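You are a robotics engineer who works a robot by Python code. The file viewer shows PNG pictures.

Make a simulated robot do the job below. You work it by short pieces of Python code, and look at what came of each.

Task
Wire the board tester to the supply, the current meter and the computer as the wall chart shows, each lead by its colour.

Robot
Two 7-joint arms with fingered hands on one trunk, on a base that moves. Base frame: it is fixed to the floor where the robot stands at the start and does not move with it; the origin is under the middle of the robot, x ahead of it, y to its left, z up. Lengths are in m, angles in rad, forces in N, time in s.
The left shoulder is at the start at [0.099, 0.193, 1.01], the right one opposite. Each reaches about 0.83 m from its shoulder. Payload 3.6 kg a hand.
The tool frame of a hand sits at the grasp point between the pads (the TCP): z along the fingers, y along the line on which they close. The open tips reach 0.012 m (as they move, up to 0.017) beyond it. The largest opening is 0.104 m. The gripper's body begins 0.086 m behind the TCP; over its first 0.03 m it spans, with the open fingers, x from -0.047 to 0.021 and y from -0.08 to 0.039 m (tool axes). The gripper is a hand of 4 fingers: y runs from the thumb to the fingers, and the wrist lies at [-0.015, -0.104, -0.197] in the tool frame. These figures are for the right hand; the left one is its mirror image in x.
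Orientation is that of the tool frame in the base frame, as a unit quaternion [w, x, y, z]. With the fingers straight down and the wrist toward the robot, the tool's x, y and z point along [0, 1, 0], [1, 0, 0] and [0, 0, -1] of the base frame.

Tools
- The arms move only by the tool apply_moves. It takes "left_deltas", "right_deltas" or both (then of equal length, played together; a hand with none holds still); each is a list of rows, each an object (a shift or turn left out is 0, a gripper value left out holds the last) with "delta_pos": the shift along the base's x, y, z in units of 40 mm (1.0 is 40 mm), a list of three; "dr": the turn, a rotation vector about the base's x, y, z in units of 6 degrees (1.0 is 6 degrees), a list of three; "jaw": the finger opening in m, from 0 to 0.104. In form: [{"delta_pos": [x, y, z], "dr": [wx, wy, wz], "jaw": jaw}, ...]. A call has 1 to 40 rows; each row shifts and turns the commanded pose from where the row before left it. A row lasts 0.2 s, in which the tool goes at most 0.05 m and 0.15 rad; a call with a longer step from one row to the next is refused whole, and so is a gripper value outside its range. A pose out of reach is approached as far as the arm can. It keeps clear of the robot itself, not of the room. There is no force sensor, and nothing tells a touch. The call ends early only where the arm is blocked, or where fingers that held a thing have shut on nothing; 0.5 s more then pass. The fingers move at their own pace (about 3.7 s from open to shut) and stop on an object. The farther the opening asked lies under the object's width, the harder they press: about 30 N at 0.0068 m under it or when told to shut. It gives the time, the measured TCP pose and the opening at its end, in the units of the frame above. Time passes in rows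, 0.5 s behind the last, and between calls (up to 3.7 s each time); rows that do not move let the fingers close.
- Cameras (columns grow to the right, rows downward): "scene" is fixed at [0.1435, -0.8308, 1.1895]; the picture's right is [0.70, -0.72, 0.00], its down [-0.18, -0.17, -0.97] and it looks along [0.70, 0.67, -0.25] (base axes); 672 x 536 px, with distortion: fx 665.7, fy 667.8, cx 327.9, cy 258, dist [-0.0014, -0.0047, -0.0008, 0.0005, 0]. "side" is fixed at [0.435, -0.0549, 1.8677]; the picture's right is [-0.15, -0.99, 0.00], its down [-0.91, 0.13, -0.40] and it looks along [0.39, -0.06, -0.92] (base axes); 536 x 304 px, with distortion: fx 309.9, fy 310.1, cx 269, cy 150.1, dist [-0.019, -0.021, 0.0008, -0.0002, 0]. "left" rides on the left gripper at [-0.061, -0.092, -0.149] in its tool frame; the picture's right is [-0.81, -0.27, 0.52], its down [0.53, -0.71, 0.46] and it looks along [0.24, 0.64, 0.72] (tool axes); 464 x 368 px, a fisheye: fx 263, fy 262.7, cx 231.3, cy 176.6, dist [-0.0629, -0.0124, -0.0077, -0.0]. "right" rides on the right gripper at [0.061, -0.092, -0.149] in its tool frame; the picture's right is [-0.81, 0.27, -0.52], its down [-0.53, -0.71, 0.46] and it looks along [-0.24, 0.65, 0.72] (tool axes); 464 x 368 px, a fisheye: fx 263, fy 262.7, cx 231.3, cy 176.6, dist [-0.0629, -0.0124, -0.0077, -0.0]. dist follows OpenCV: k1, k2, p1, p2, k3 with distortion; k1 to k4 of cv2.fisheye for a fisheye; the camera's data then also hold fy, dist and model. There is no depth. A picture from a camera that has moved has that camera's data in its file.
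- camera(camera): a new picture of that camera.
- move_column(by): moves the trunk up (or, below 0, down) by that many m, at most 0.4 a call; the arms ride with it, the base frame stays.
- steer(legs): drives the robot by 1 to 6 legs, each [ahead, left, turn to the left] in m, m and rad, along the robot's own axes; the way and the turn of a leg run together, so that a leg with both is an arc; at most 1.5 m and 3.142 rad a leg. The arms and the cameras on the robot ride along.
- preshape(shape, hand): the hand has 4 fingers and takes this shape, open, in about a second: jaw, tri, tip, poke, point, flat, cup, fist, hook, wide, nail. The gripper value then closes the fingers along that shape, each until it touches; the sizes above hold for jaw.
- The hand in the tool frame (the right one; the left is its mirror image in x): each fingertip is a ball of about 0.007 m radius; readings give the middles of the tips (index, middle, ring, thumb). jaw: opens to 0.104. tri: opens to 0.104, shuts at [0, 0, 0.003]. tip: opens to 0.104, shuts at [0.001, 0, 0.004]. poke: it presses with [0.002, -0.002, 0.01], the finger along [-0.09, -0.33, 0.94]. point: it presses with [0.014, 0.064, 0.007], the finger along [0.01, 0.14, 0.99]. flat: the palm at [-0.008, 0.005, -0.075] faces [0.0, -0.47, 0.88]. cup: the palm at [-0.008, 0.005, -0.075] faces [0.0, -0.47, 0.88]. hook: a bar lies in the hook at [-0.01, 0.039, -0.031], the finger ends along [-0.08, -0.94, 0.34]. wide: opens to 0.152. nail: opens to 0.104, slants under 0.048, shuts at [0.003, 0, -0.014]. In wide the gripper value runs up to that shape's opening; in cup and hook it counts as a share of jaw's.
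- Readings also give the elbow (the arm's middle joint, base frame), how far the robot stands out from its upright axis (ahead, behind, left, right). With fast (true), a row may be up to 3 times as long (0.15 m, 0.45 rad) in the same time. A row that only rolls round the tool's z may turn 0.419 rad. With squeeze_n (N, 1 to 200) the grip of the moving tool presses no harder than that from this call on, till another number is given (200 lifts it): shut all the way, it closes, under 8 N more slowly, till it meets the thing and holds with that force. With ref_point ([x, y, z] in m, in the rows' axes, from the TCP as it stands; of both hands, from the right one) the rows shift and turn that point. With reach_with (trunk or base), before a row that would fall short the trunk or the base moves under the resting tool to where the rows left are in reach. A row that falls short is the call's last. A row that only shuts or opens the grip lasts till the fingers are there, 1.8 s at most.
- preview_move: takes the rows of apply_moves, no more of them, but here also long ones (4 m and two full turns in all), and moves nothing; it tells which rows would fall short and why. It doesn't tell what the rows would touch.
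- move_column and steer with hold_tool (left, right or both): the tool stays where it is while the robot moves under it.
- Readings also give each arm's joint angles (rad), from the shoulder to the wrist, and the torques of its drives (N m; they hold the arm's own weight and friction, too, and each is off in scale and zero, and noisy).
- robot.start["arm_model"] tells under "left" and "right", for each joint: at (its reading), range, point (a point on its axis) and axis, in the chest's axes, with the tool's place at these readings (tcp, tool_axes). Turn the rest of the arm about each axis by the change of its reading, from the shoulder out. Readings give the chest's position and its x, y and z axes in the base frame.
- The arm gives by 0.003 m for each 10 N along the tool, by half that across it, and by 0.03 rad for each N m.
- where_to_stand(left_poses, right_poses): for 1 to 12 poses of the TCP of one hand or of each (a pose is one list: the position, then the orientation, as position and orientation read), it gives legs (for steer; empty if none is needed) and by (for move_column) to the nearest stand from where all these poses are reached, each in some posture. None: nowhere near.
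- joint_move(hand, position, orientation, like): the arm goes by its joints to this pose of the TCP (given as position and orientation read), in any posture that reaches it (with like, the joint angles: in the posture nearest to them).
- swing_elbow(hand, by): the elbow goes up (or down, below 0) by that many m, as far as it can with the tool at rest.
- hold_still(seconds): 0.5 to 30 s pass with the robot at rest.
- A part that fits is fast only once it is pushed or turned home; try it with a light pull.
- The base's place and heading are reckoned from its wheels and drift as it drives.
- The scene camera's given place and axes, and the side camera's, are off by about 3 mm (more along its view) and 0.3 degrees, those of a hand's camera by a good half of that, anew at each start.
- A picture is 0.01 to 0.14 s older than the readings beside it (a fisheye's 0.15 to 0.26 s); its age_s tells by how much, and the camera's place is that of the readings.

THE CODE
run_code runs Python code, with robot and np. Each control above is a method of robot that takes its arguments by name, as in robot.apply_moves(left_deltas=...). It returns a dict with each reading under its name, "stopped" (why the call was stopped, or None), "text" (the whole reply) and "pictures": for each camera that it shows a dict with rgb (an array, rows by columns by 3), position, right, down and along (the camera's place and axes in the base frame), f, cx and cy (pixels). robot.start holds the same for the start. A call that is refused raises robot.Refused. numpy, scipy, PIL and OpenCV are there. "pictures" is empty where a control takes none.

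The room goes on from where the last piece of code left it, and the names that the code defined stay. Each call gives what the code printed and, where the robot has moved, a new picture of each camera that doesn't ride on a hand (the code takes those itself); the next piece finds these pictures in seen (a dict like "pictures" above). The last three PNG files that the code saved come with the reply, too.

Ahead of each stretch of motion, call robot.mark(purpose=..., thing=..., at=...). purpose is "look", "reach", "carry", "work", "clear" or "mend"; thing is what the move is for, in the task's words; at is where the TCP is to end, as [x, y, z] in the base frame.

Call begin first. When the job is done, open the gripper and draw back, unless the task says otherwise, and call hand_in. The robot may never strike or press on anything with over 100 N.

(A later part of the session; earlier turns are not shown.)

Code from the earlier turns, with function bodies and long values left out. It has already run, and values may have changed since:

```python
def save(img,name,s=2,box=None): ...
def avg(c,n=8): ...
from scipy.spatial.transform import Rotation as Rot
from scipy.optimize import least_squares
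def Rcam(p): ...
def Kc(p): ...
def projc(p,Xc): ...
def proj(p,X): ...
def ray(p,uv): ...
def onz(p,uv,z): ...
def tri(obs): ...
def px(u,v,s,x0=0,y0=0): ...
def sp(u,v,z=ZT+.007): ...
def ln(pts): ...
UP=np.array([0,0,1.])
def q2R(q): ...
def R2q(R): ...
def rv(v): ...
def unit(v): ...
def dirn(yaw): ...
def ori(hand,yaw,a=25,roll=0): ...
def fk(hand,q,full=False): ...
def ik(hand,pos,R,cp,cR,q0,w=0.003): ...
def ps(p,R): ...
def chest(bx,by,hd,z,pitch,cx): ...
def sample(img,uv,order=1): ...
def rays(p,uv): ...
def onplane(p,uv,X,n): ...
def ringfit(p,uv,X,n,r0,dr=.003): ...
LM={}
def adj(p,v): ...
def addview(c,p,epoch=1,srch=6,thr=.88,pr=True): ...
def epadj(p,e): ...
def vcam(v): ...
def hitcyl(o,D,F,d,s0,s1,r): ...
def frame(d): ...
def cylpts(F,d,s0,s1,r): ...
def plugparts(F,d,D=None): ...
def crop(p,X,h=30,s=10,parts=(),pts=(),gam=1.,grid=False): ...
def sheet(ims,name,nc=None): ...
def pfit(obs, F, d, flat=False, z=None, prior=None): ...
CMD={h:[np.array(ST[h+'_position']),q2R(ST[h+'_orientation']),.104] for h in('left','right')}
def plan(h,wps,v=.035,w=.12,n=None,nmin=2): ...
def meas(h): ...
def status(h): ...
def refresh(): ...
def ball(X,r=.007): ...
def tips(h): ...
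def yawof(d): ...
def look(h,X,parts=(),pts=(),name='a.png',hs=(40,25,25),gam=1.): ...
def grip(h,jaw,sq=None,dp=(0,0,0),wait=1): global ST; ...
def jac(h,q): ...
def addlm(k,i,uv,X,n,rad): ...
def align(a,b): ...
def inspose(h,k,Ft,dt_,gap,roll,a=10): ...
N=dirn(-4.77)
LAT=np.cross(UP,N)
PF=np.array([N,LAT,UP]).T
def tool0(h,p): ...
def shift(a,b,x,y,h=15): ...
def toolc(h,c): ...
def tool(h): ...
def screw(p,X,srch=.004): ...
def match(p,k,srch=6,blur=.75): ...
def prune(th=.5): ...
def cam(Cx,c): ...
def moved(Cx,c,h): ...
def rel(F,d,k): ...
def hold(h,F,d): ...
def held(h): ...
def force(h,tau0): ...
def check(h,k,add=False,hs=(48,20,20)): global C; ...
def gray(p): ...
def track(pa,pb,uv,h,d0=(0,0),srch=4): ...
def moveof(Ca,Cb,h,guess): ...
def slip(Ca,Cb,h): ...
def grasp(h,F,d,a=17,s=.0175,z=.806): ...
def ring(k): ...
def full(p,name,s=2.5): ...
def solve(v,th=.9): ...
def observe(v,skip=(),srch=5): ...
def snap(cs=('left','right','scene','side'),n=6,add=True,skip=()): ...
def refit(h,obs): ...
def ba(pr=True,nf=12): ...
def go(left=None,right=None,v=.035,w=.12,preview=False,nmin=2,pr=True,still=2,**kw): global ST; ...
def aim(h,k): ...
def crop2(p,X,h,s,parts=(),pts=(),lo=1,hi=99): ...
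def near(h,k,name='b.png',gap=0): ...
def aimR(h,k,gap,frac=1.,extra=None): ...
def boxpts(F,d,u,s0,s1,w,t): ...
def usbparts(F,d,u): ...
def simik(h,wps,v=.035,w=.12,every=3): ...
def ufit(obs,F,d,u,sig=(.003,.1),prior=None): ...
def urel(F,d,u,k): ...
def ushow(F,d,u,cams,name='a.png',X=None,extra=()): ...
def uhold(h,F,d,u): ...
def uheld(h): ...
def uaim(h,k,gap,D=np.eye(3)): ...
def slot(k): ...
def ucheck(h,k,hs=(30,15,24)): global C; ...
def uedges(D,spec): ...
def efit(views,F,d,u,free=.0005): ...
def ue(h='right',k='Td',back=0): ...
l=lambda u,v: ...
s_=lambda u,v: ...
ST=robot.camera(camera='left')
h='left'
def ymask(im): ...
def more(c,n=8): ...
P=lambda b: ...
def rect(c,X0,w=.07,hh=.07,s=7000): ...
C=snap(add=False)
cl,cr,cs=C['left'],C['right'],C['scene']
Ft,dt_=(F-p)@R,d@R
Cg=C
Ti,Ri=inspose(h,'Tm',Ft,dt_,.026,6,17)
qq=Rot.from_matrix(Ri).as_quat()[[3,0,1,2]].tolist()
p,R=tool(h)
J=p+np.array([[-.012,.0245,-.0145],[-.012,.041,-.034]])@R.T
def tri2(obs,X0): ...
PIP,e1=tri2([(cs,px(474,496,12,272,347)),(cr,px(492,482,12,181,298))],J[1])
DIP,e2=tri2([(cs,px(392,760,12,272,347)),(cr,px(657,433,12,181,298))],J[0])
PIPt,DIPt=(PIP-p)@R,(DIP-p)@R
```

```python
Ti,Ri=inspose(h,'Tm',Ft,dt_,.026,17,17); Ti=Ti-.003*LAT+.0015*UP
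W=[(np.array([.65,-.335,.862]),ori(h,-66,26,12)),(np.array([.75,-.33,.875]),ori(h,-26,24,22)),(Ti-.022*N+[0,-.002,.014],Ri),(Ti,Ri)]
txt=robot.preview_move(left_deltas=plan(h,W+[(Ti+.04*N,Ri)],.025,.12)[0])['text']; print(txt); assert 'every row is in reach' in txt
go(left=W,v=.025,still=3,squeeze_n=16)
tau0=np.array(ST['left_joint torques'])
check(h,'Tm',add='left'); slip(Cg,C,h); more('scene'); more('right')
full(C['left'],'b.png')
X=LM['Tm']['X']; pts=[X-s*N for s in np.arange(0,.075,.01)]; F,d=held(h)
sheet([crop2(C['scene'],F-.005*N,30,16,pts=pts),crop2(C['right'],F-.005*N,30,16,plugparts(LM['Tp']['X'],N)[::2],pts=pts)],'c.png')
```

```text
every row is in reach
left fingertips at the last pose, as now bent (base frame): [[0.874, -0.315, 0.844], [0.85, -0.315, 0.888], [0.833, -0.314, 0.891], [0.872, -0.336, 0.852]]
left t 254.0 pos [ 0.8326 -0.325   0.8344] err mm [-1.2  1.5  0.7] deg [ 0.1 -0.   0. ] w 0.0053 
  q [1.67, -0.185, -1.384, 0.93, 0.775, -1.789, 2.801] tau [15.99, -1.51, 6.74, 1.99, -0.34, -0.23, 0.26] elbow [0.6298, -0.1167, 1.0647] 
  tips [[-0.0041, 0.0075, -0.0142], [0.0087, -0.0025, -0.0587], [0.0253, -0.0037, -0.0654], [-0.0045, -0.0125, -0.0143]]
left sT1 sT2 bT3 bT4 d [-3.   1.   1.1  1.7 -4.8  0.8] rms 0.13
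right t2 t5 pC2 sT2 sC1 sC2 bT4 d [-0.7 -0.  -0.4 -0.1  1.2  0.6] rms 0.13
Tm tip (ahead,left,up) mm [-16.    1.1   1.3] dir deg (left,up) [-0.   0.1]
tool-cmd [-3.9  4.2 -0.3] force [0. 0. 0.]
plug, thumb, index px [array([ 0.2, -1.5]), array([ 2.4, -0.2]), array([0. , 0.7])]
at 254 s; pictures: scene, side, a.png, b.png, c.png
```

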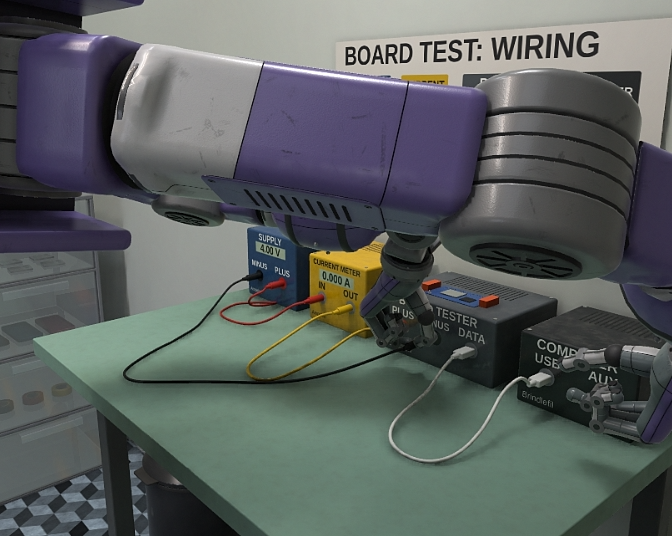

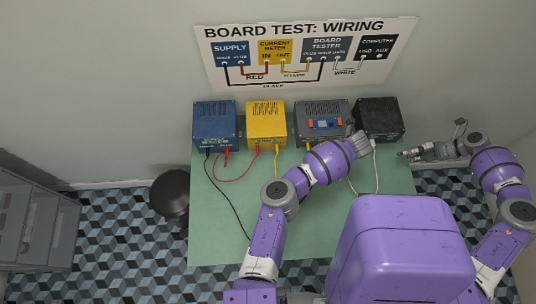

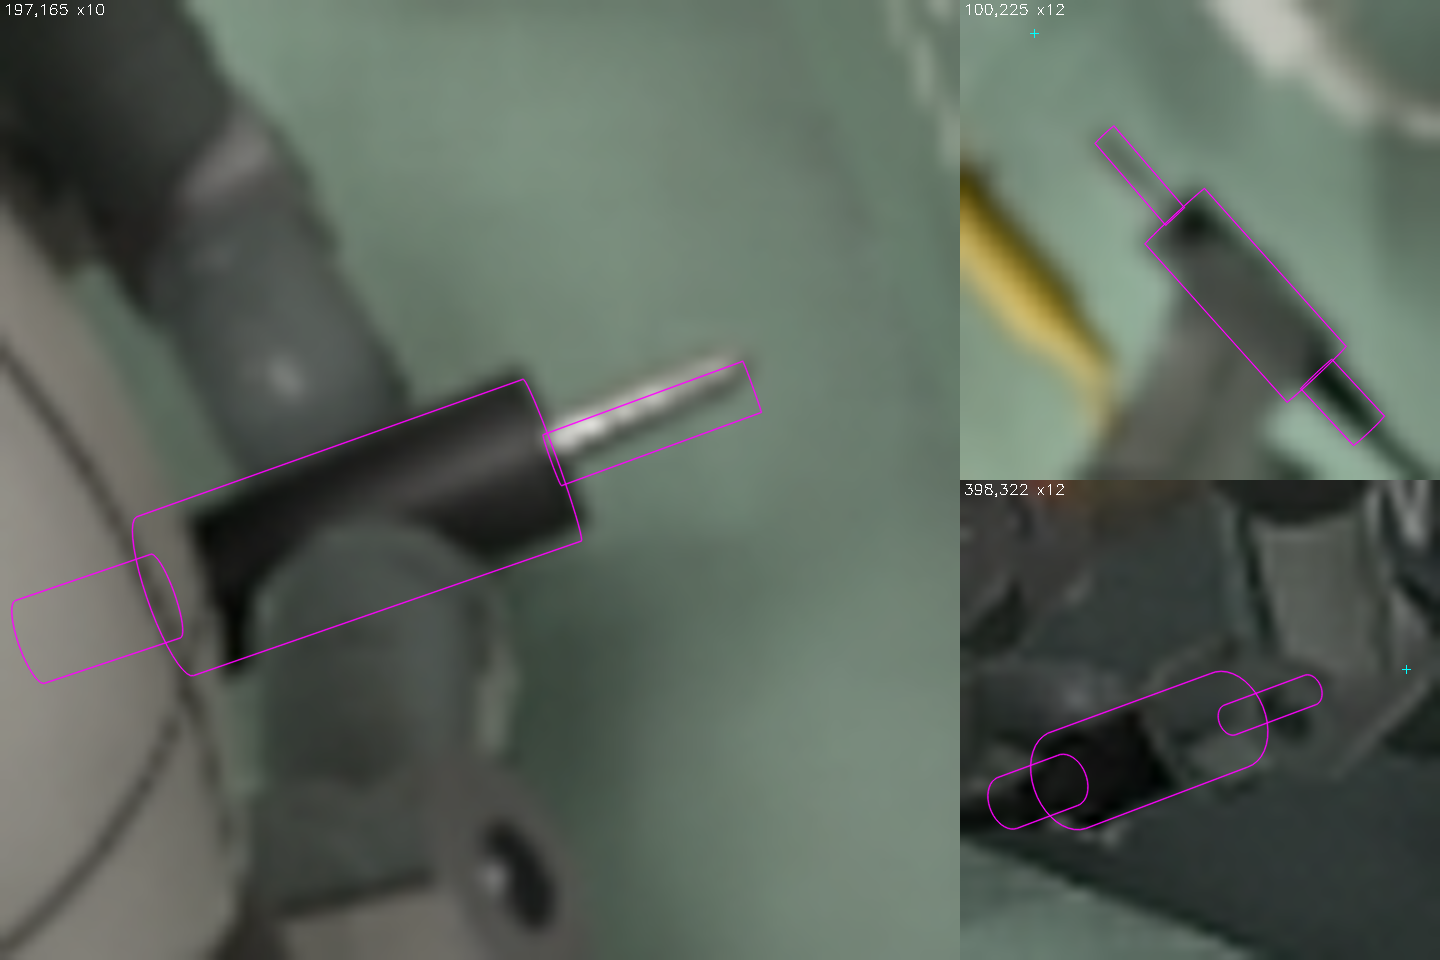

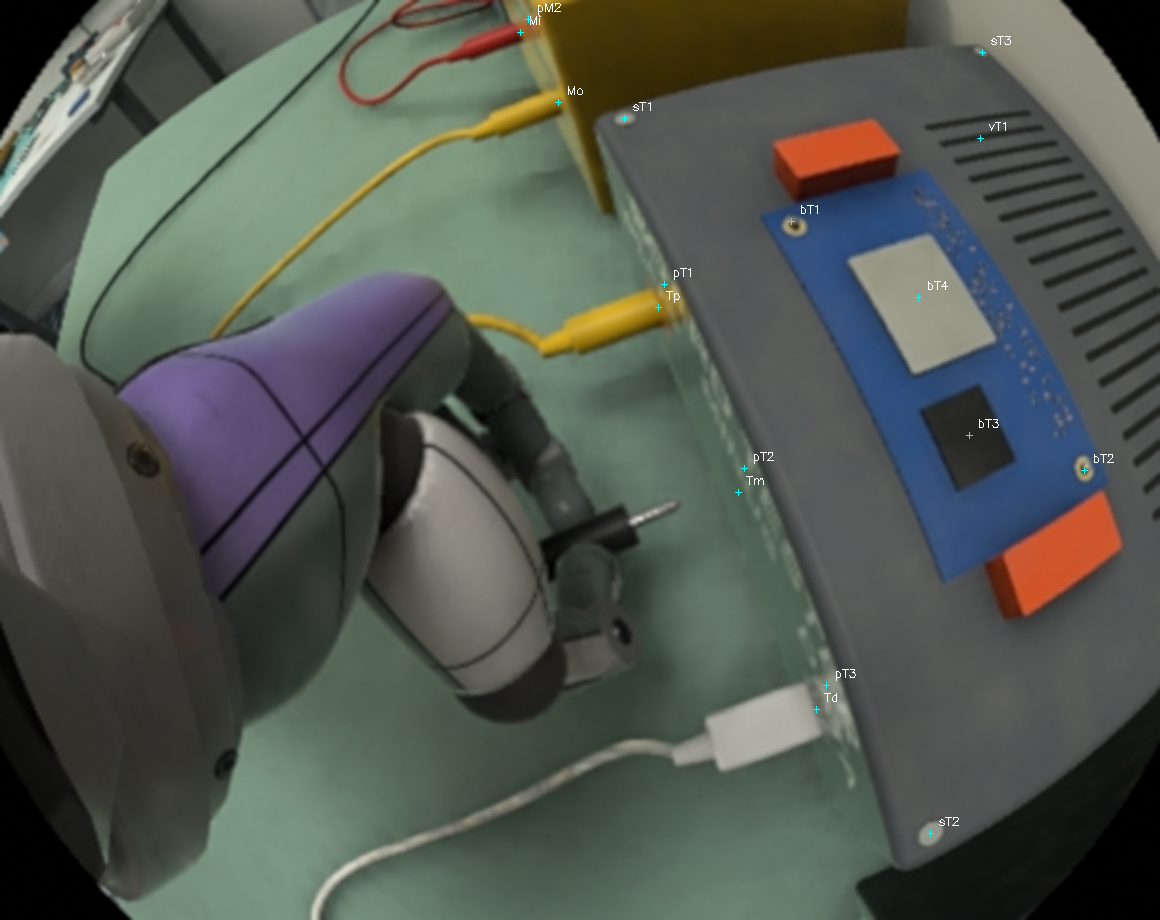

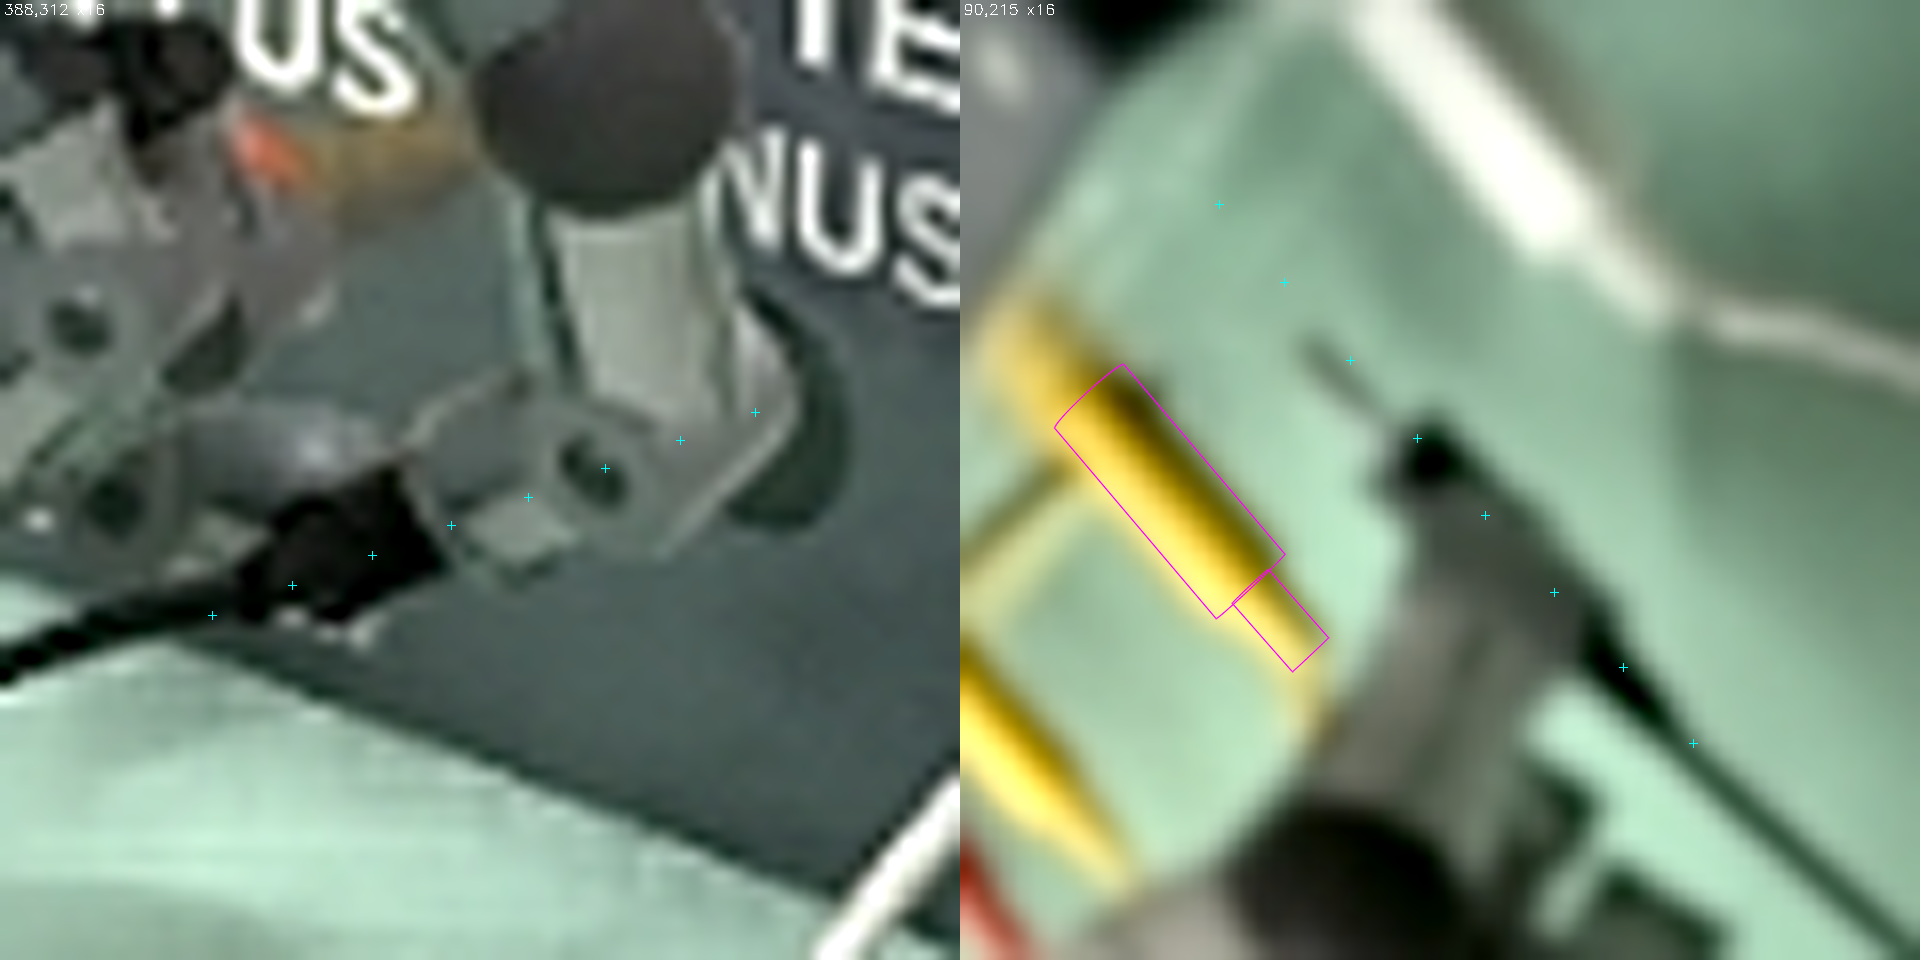

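```python
cl,cr,cs=C['left'],C['right'],C['scene']
F,d=pfit([(cl,px(556,447,10,197,165),0),(cl,px(750,369,10,197,165),.014),(cl,px(225,588,10,197,165),None),
  (cr,px(450,452,16,90,215),None),(cr,px(668,690,16,90,215),None),(cr,px(370,364,16,90,215),None),
  (cs,px(380,535,16,388,312),None)],*held(h))
hold(h,F,d); rel(F,d,'Tm'); p,R=tool(h); print((F-p)@R,d@R)
assert abs(d@LAT)<.08 and abs(d[2])<.06
T,R=aimR(h,'Tm',.0025,frac=.7)
txt=robot.preview_move(left_deltas=plan(h,[(T,R),(T+.026*N,R)],.005,.05)[0])['text']; print(txt); assert 'every row is in reach' in txt
go(left=[(T,R)],v=.005,w=.05,still=3)
C0=C
print(force(h,tau0)); tau0=np.array(ST['left_joint torques'])
check(h,'Tm'); slip(C0,C,h); more('right'); near(h,'Tm','c.png')
F,d=held(h); sheet([crop(C['left'],LM['Tp']['X']-.025*N-.015*LAT,60,8,plugparts(LM['Tp']['X'],N)[::2],gam=.7),crop2(C['right'],F-.005*N,30,16,plugparts(LM['Tp']['X'],N)[::2],pts=pts)],'b.png')
```

```text
F [ 0.8462 -0.3235  0.8446] yaw -1.5 pitch -0.4 res [-0.   0.3  0.1 -0.2 -0.1  0.  -0.   0.  -0.   0.   0.  -0.   0.  -0. ]
Tm tip (ahead,left,up) mm [-15.5   2.4   1. ] dir deg (left,up) [ 3.3 -0.4]
[-0.0181 -0.0043 -0.0061] [-0.9671 -0.0022  0.2545]
every row is in reach
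left fingertips at the last pose, as now bent (base frame): [[0.873, -0.317, 0.844], [0.849, -0.315, 0.886], [0.832, -0.314, 0.889], [0.871, -0.337, 0.851]]
left t 255.7 pos [ 0.8455 -0.326   0.8316] err mm [-1.  3. -1.] deg [0.1 0.5 0.4] w 0.0052 
  q [1.709, -0.211, -1.436, 0.834, 0.834, -1.714, 2.74] tau [16.34, -1.53, 6.32, 1.31, -0.38, -0.21, 0.24] elbow [0.6347, -0.1223, 1.0745] 
  tips [[-0.0041, 0.0083, -0.013], [0.0087, -0.0025, -0.0587], [0.0253, -0.0037, -0.0654], [-0.0045, -0.0125, -0.0143]]
[-0.6 -0.4  0.8]
left sT1 sT2 bT3 bT4 d [-2.6  0.5  0.6  2.2 -4.   0.7] rms 0.12
right t2 t5 pC2 sT2 sC1 sC2 bT4 d [-0.7  0.  -0.3  0.   1.2  0.4] rms 0.08
Tm tip (ahead,left,up) mm [-2.   0.1 -1.3] dir deg (left,up) [ 1.2 -0.6]
tool-cmd [-3.4  4.3 -1.3] force [0. 0. 0.]
plug, thumb, index px [array([ 0.5, -0.1]), array([-0.2, -0. ]), array([ 0.7, -0.5])]
at 256 s; pictures: scene, side, a.png, c.png, b.png
```

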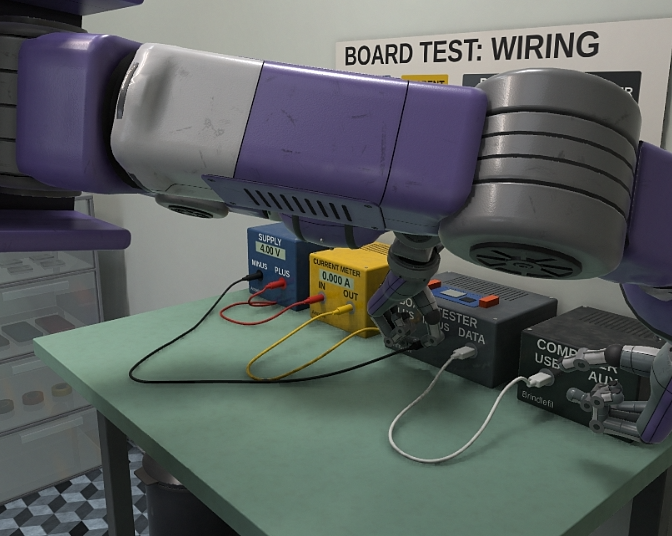

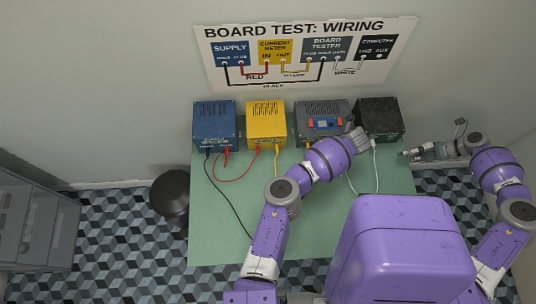

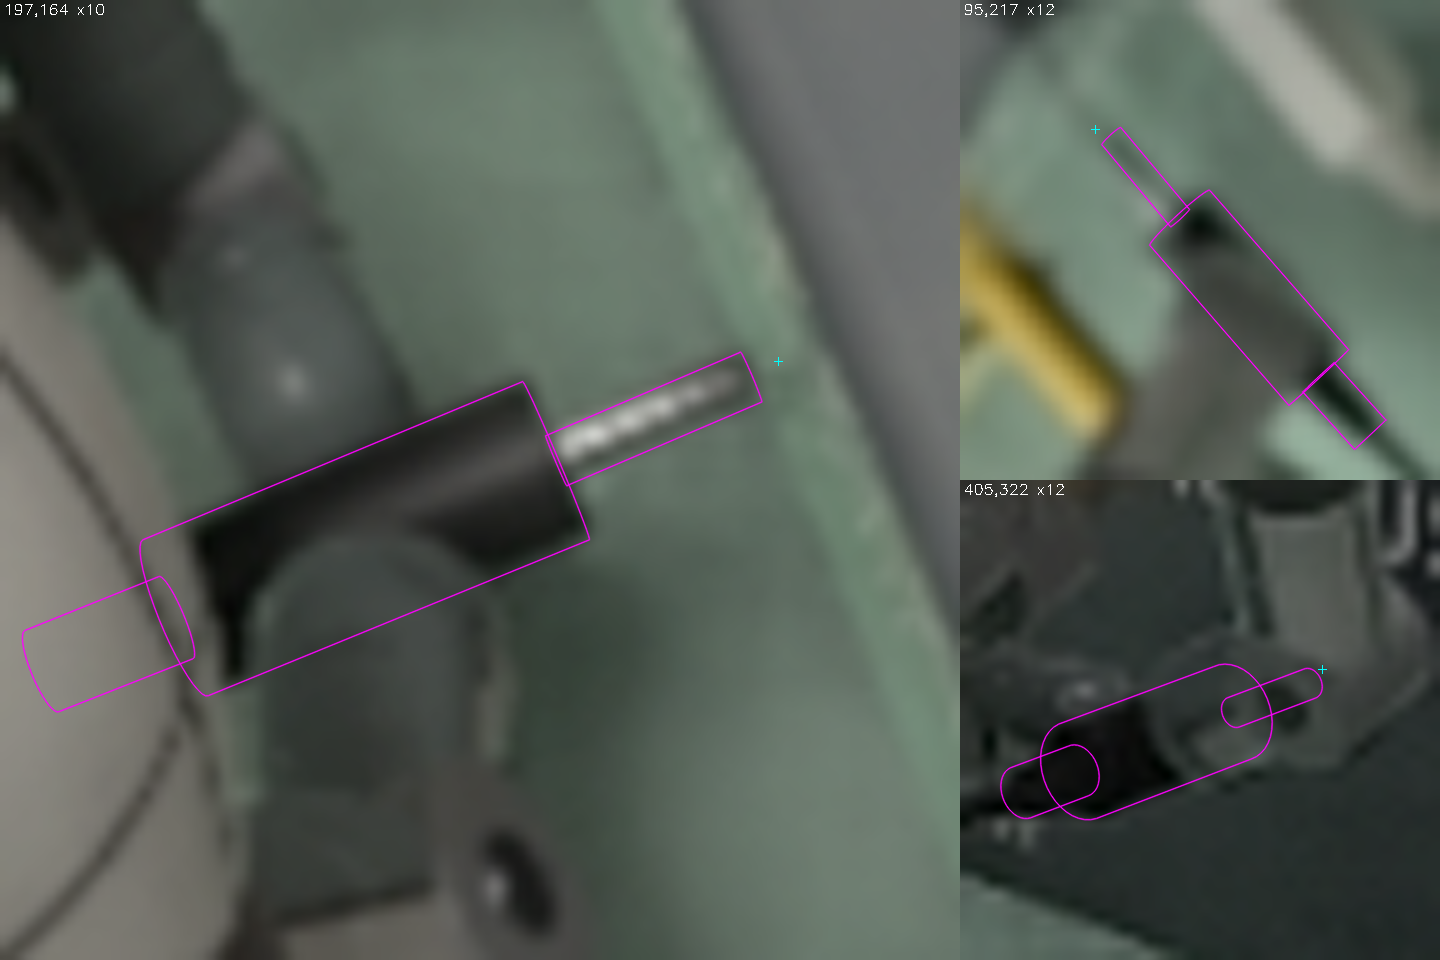

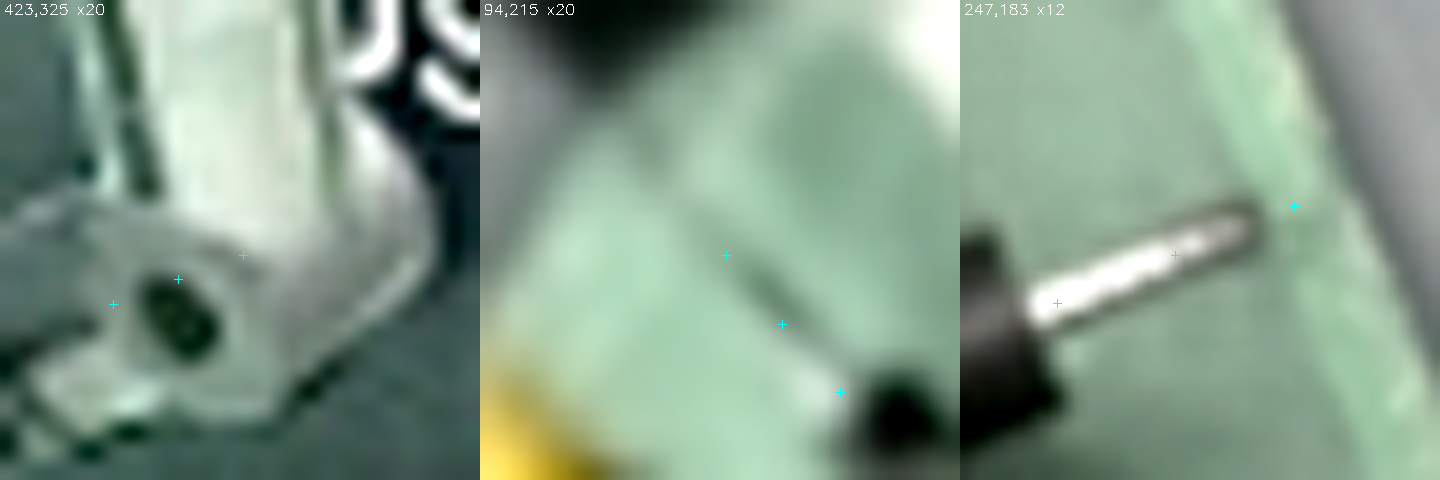

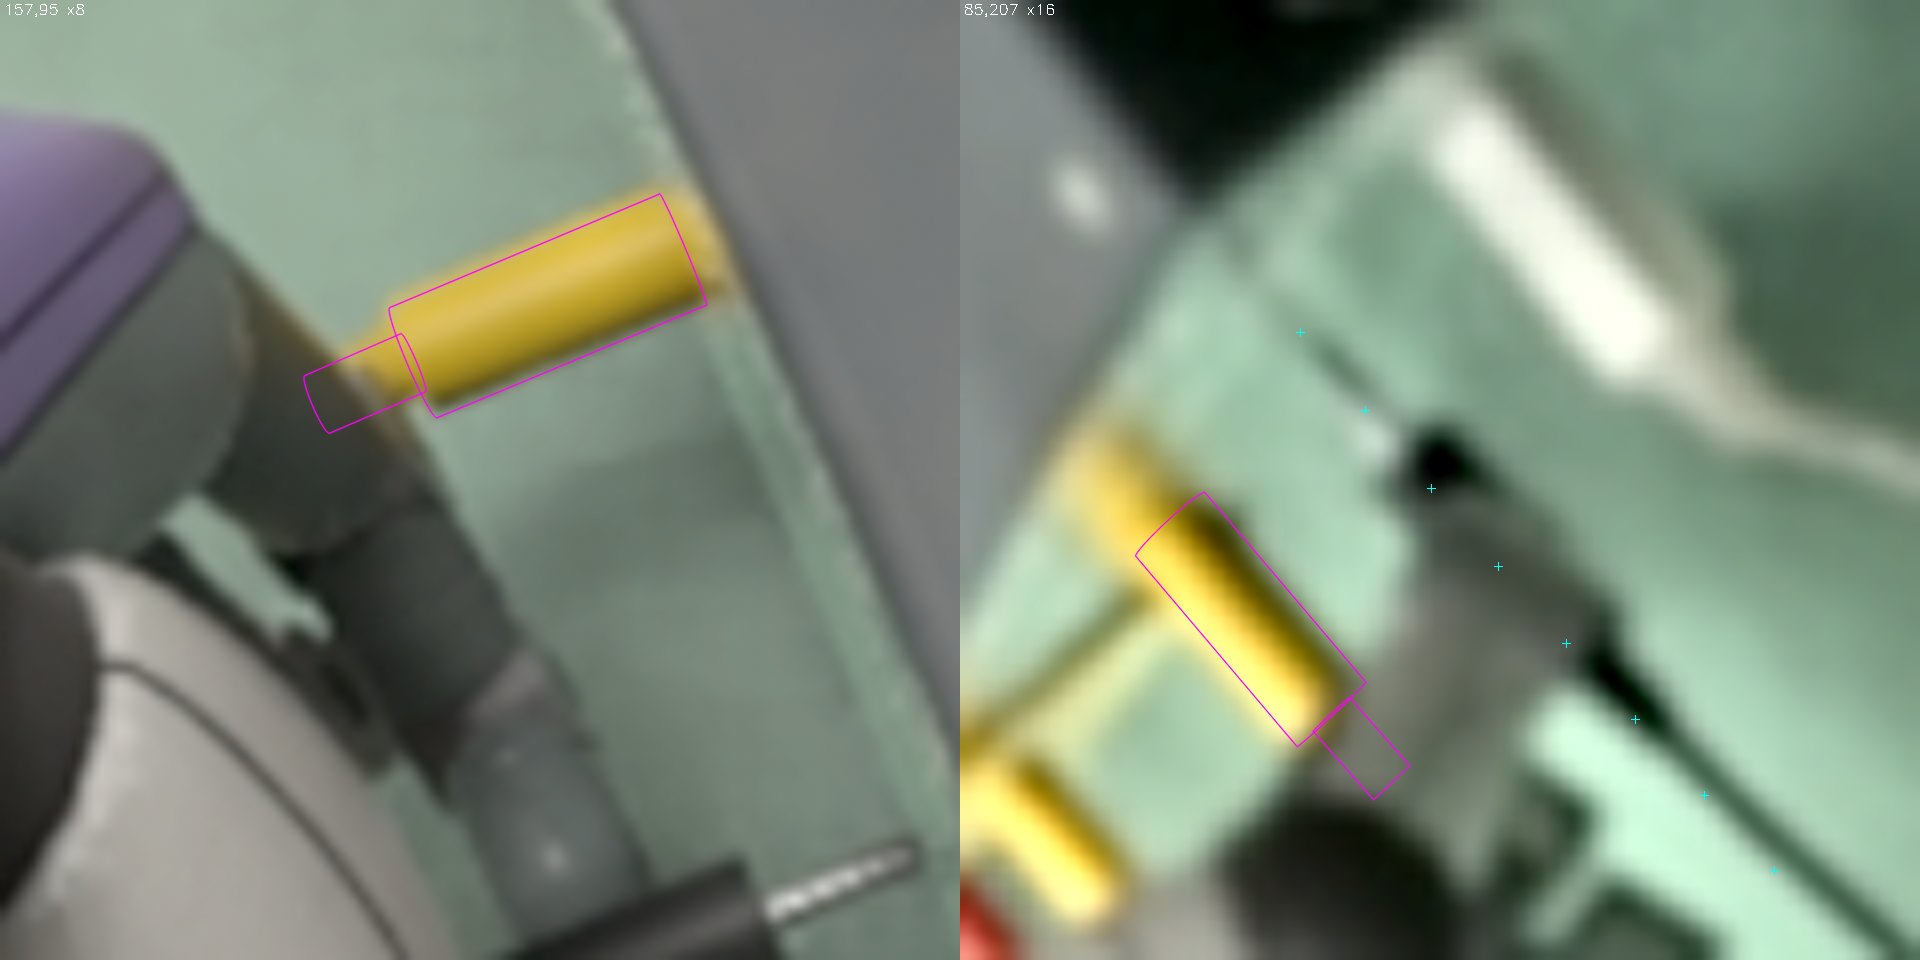

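```python
T0=CMD[h][0]+.002*N+.0009*UP-.0001*LAT
robot.mark(purpose='work',thing='black lead plug into tester MINUS',at=(T0+.0215*N).tolist())
C0=C
go(left=[(T0-.0007*N,None)],v=.003)
check(h,'Tm'); F,d=held(h); e=(F+.014*d-X)@PF
if np.hypot(e[1],e[2])<.0008:
    T0=T0-.5*(e[1]*LAT+e[2]*UP)
    go(left=[(T0+.0055*N,None)],v=.003); check(h,'Tm')
slip(C0,C,h); more('right'); near(h,'Tm','c.png')
F,d=held(h); sheet([crop(C['left'],LM['Tp']['X']-.025*N-.015*LAT,60,8,plugparts(LM['Tp']['X'],N)[::2],gam=.7),crop2(C['right'],F-.005*N,30,16,plugparts(LM['Tp']['X'],N)[::2],pts=pts)],'b.png')
```

```text
left t 256.8 pos [ 0.8473 -0.3279  0.8339] err mm [-0.5  1.3  0.4] deg [0.1 0.5 0.4] w 0.0052 
  q [1.712, -0.215, -1.435, 0.824, 0.833, -1.71, 2.733] tau [16.66, -2.13, 6.14, 1.19, -0.36, -0.21, 0.24] elbow [0.6297, -0.1235, 1.0771] 
  tips [[-0.0041, 0.0083, -0.013], [0.0087, -0.0025, -0.0587], [0.0253, -0.0037, -0.0654], [-0.0045, -0.0125, -0.0143]]
left sT1 sT2 bT3 bT4 d [-3.1  1.3  0.8  2.3 -5.4  1.6] rms 0.13
right t2 t5 pC2 sT1 sT2 sC1 sC2 bT4 d [-0.8 -0.5 -0.3 -2.7  1.3  1.3] rms 0.17
Tm tip (ahead,left,up) mm [-0.8  0.  -0.6] dir deg (left,up) [ 1.3 -0.7]
tool-cmd [-3.5  4.3 -1.5] force [ 0.1  0.1 -0.4]
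left t 258.4 pos [ 0.8529 -0.328   0.8343] err mm [-1.1  1.7  0.5] deg [0.1 0.5 0.4] w 0.0057 
  q [1.719, -0.237, -1.431, 0.768, 0.831, -1.691, 2.707] tau [17.99, -1.39, 5.7, 0.94, -0.88, 0.17, 0.28] elbow [0.6302, -0.1339, 1.0798] 
  tips [[-0.0045, 0.0083, -0.0139], [0.0087, -0.0025, -0.0587], [0.0253, -0.0037, -0.0654], [-0.0034, -0.0122, -0.0163]]
left sT1 sT2 bT3 bT4 d [-2.4  1.8  1.   1.4 -6.1  0.8] rms 0.09
right t2 t5 pC2 sT2 sC1 sC2 bT4 d [-0.7  0.1 -0.2  0.   0.8  0.4] rms 0.10
Tm tip (ahead,left,up) mm [ 4.7 -0.5 -0.1] dir deg (left,up) [ 1.2 -0.7]
tool-cmd [-4.2  3.8 -1.2] force [-2.7  0.3 -0.6]
plug, thumb, index px [array([-1.7,  0.1]), array([-0. ,  0.1]), array([-0.9,  0.2])]
at 258 s; pictures: scene, side, a.png, c.png, b.png
```

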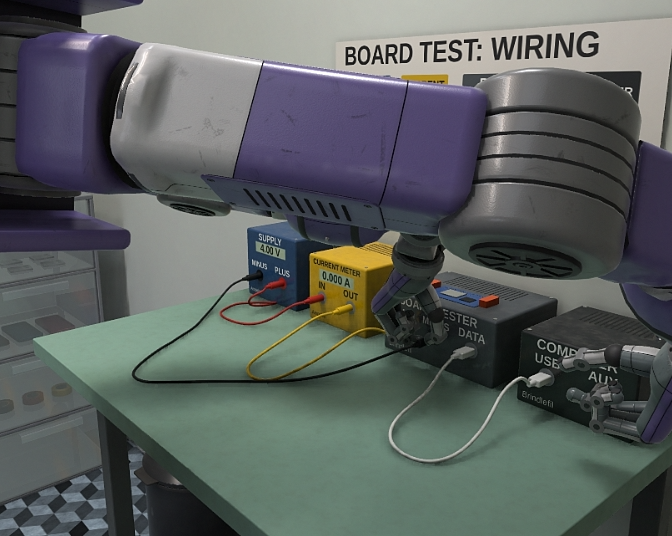

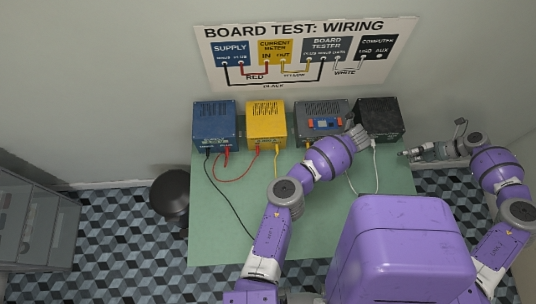

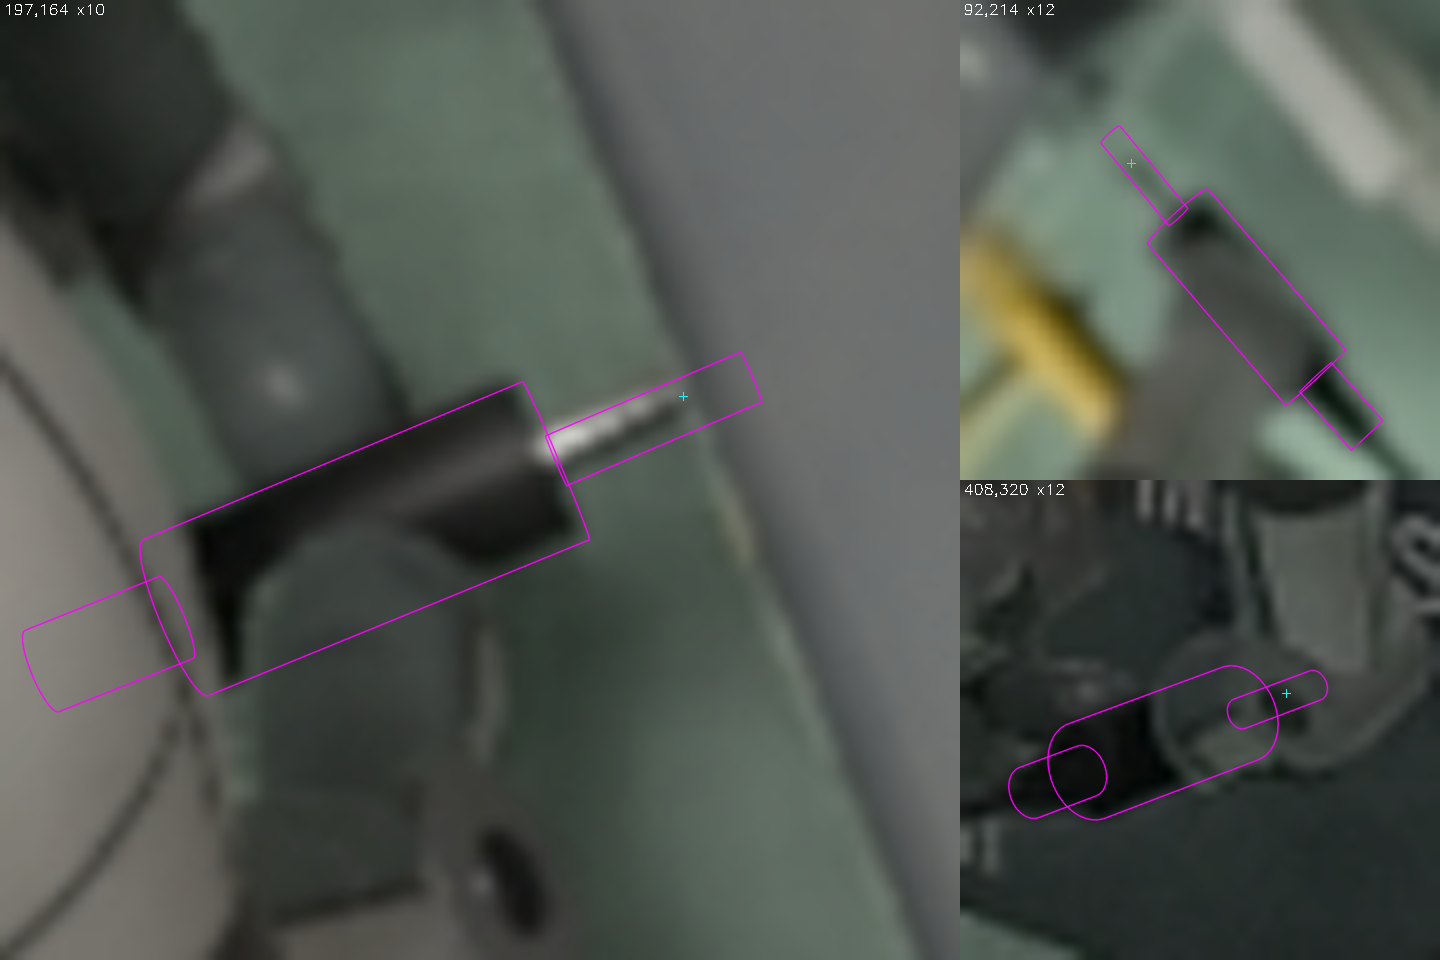

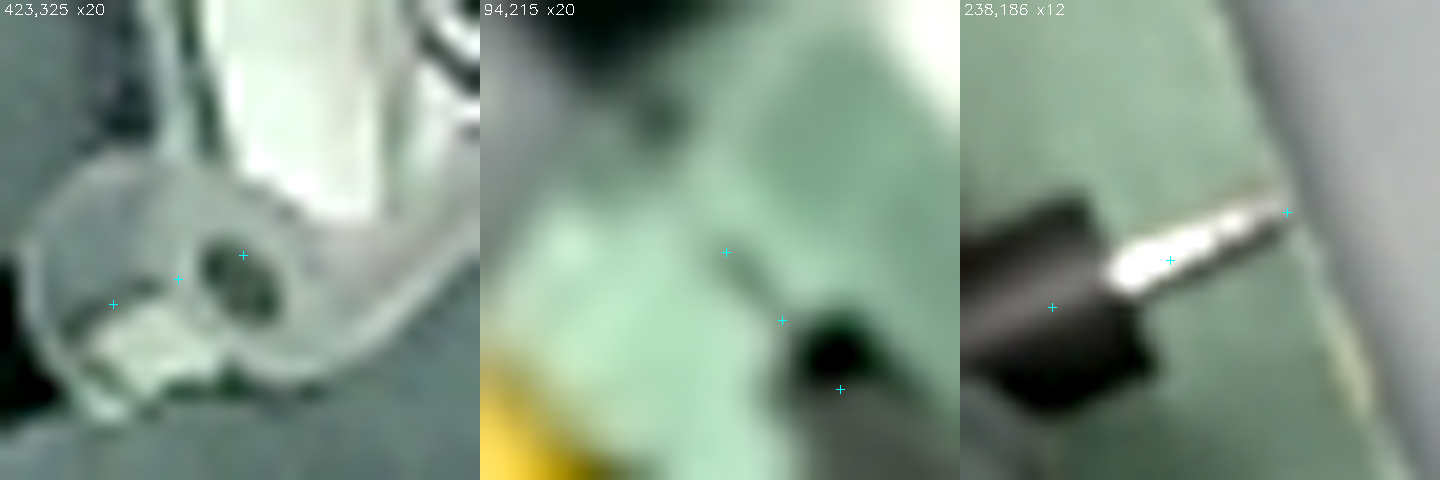

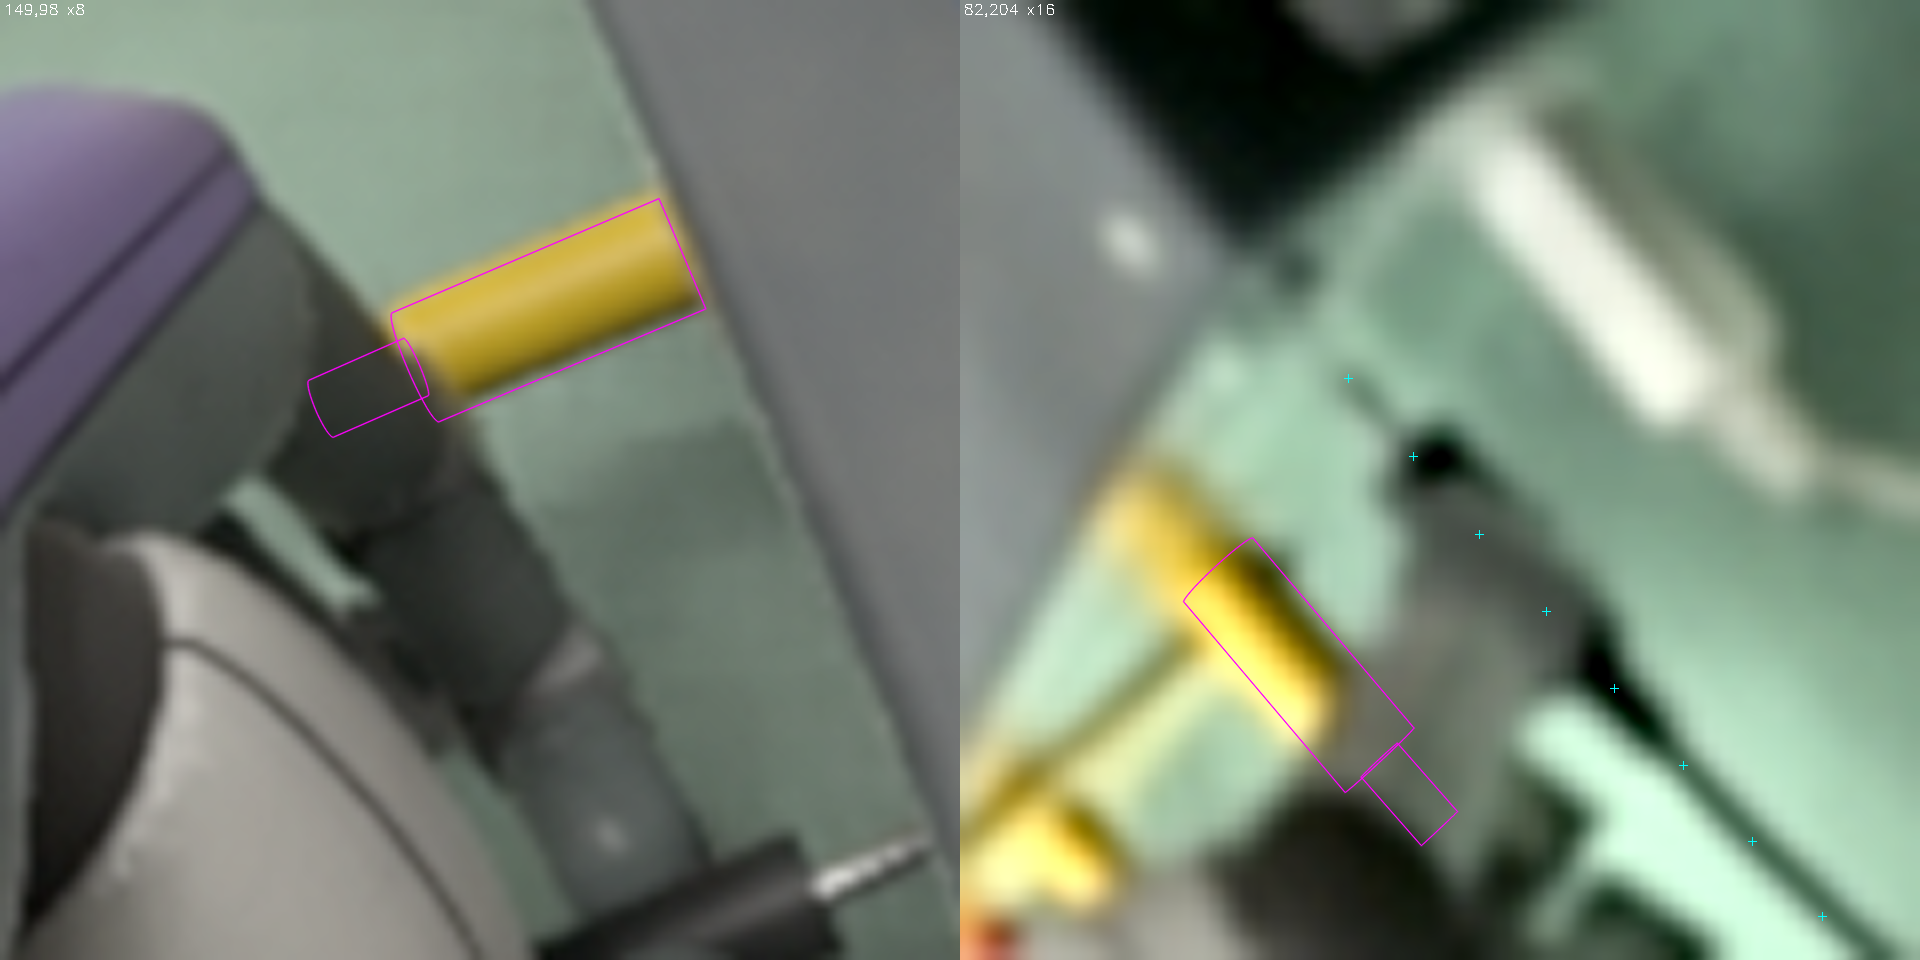

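```python
T0=T0+.0004*LAT+.0002*UP
txt=robot.preview_move(left_deltas=plan(h,[(T0+.022*N,None)],.004,.05)[0])['text']; print(txt); assert 'every row is in reach' in txt
C0=C
go(left=[(T0+.0215*N,None)],v=.004)
check(h,'Tm'); slip(C0,C,h); more('right'); more('scene')
pp=plugparts(X,N)[::2]; sheet([crop2(C['scene'],X-.015*N,30,16,pp),crop2(C['right'],X-.015*N,30,16,pp)],'b.png')
```

```text
every row is in reach
left fingertips at the last pose, as now bent (base frame): [[0.871, -0.317, 0.845], [0.847, -0.314, 0.887], [0.83, -0.314, 0.89], [0.868, -0.336, 0.853]]
left t 260.5 pos [ 0.8658 -0.3292  0.8328] err mm [-4.2  1.4 -1.2] deg [0.1 0.5 0.4] w 0.0053 
  q [1.735, -0.295, -1.424, 0.616, 0.827, -1.637, 2.634] tau [20.73, -0.04, 5.54, 1.26, -2.03, 1.83, 0.41] elbow [0.625, -0.1486, 1.0872] 
  tips [[-0.0029, 0.0091, -0.0139], [0.0087, -0.0025, -0.0587], [0.0253, -0.0037, -0.0654], [-0.0039, -0.0116, -0.0157]]
left sM2 sT1 sT2 bT3 bT4 d [-2.9  1.1  1.7  3.2 -5.3 -1.2] rms 0.17
right t2 t5 pC2 sT2 sC1 sC2 bT4 d [-0.6 -0.1  0.   0.4  1.5  0.7] rms 0.09
Tm tip (ahead,left,up) mm [17.9  0.1 -0.2] dir deg (left,up) [ 1.4 -0.7]
tool-cmd [-7.   3.9 -1.6] force [-11.3   3.   -0.5]
plug, thumb, index px [array([-7.6, 14.3]), array([-2.2, -0.5]), array([-0.2,  0. ])]
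at 261 s; pictures: scene, side, a.png, b.png
```

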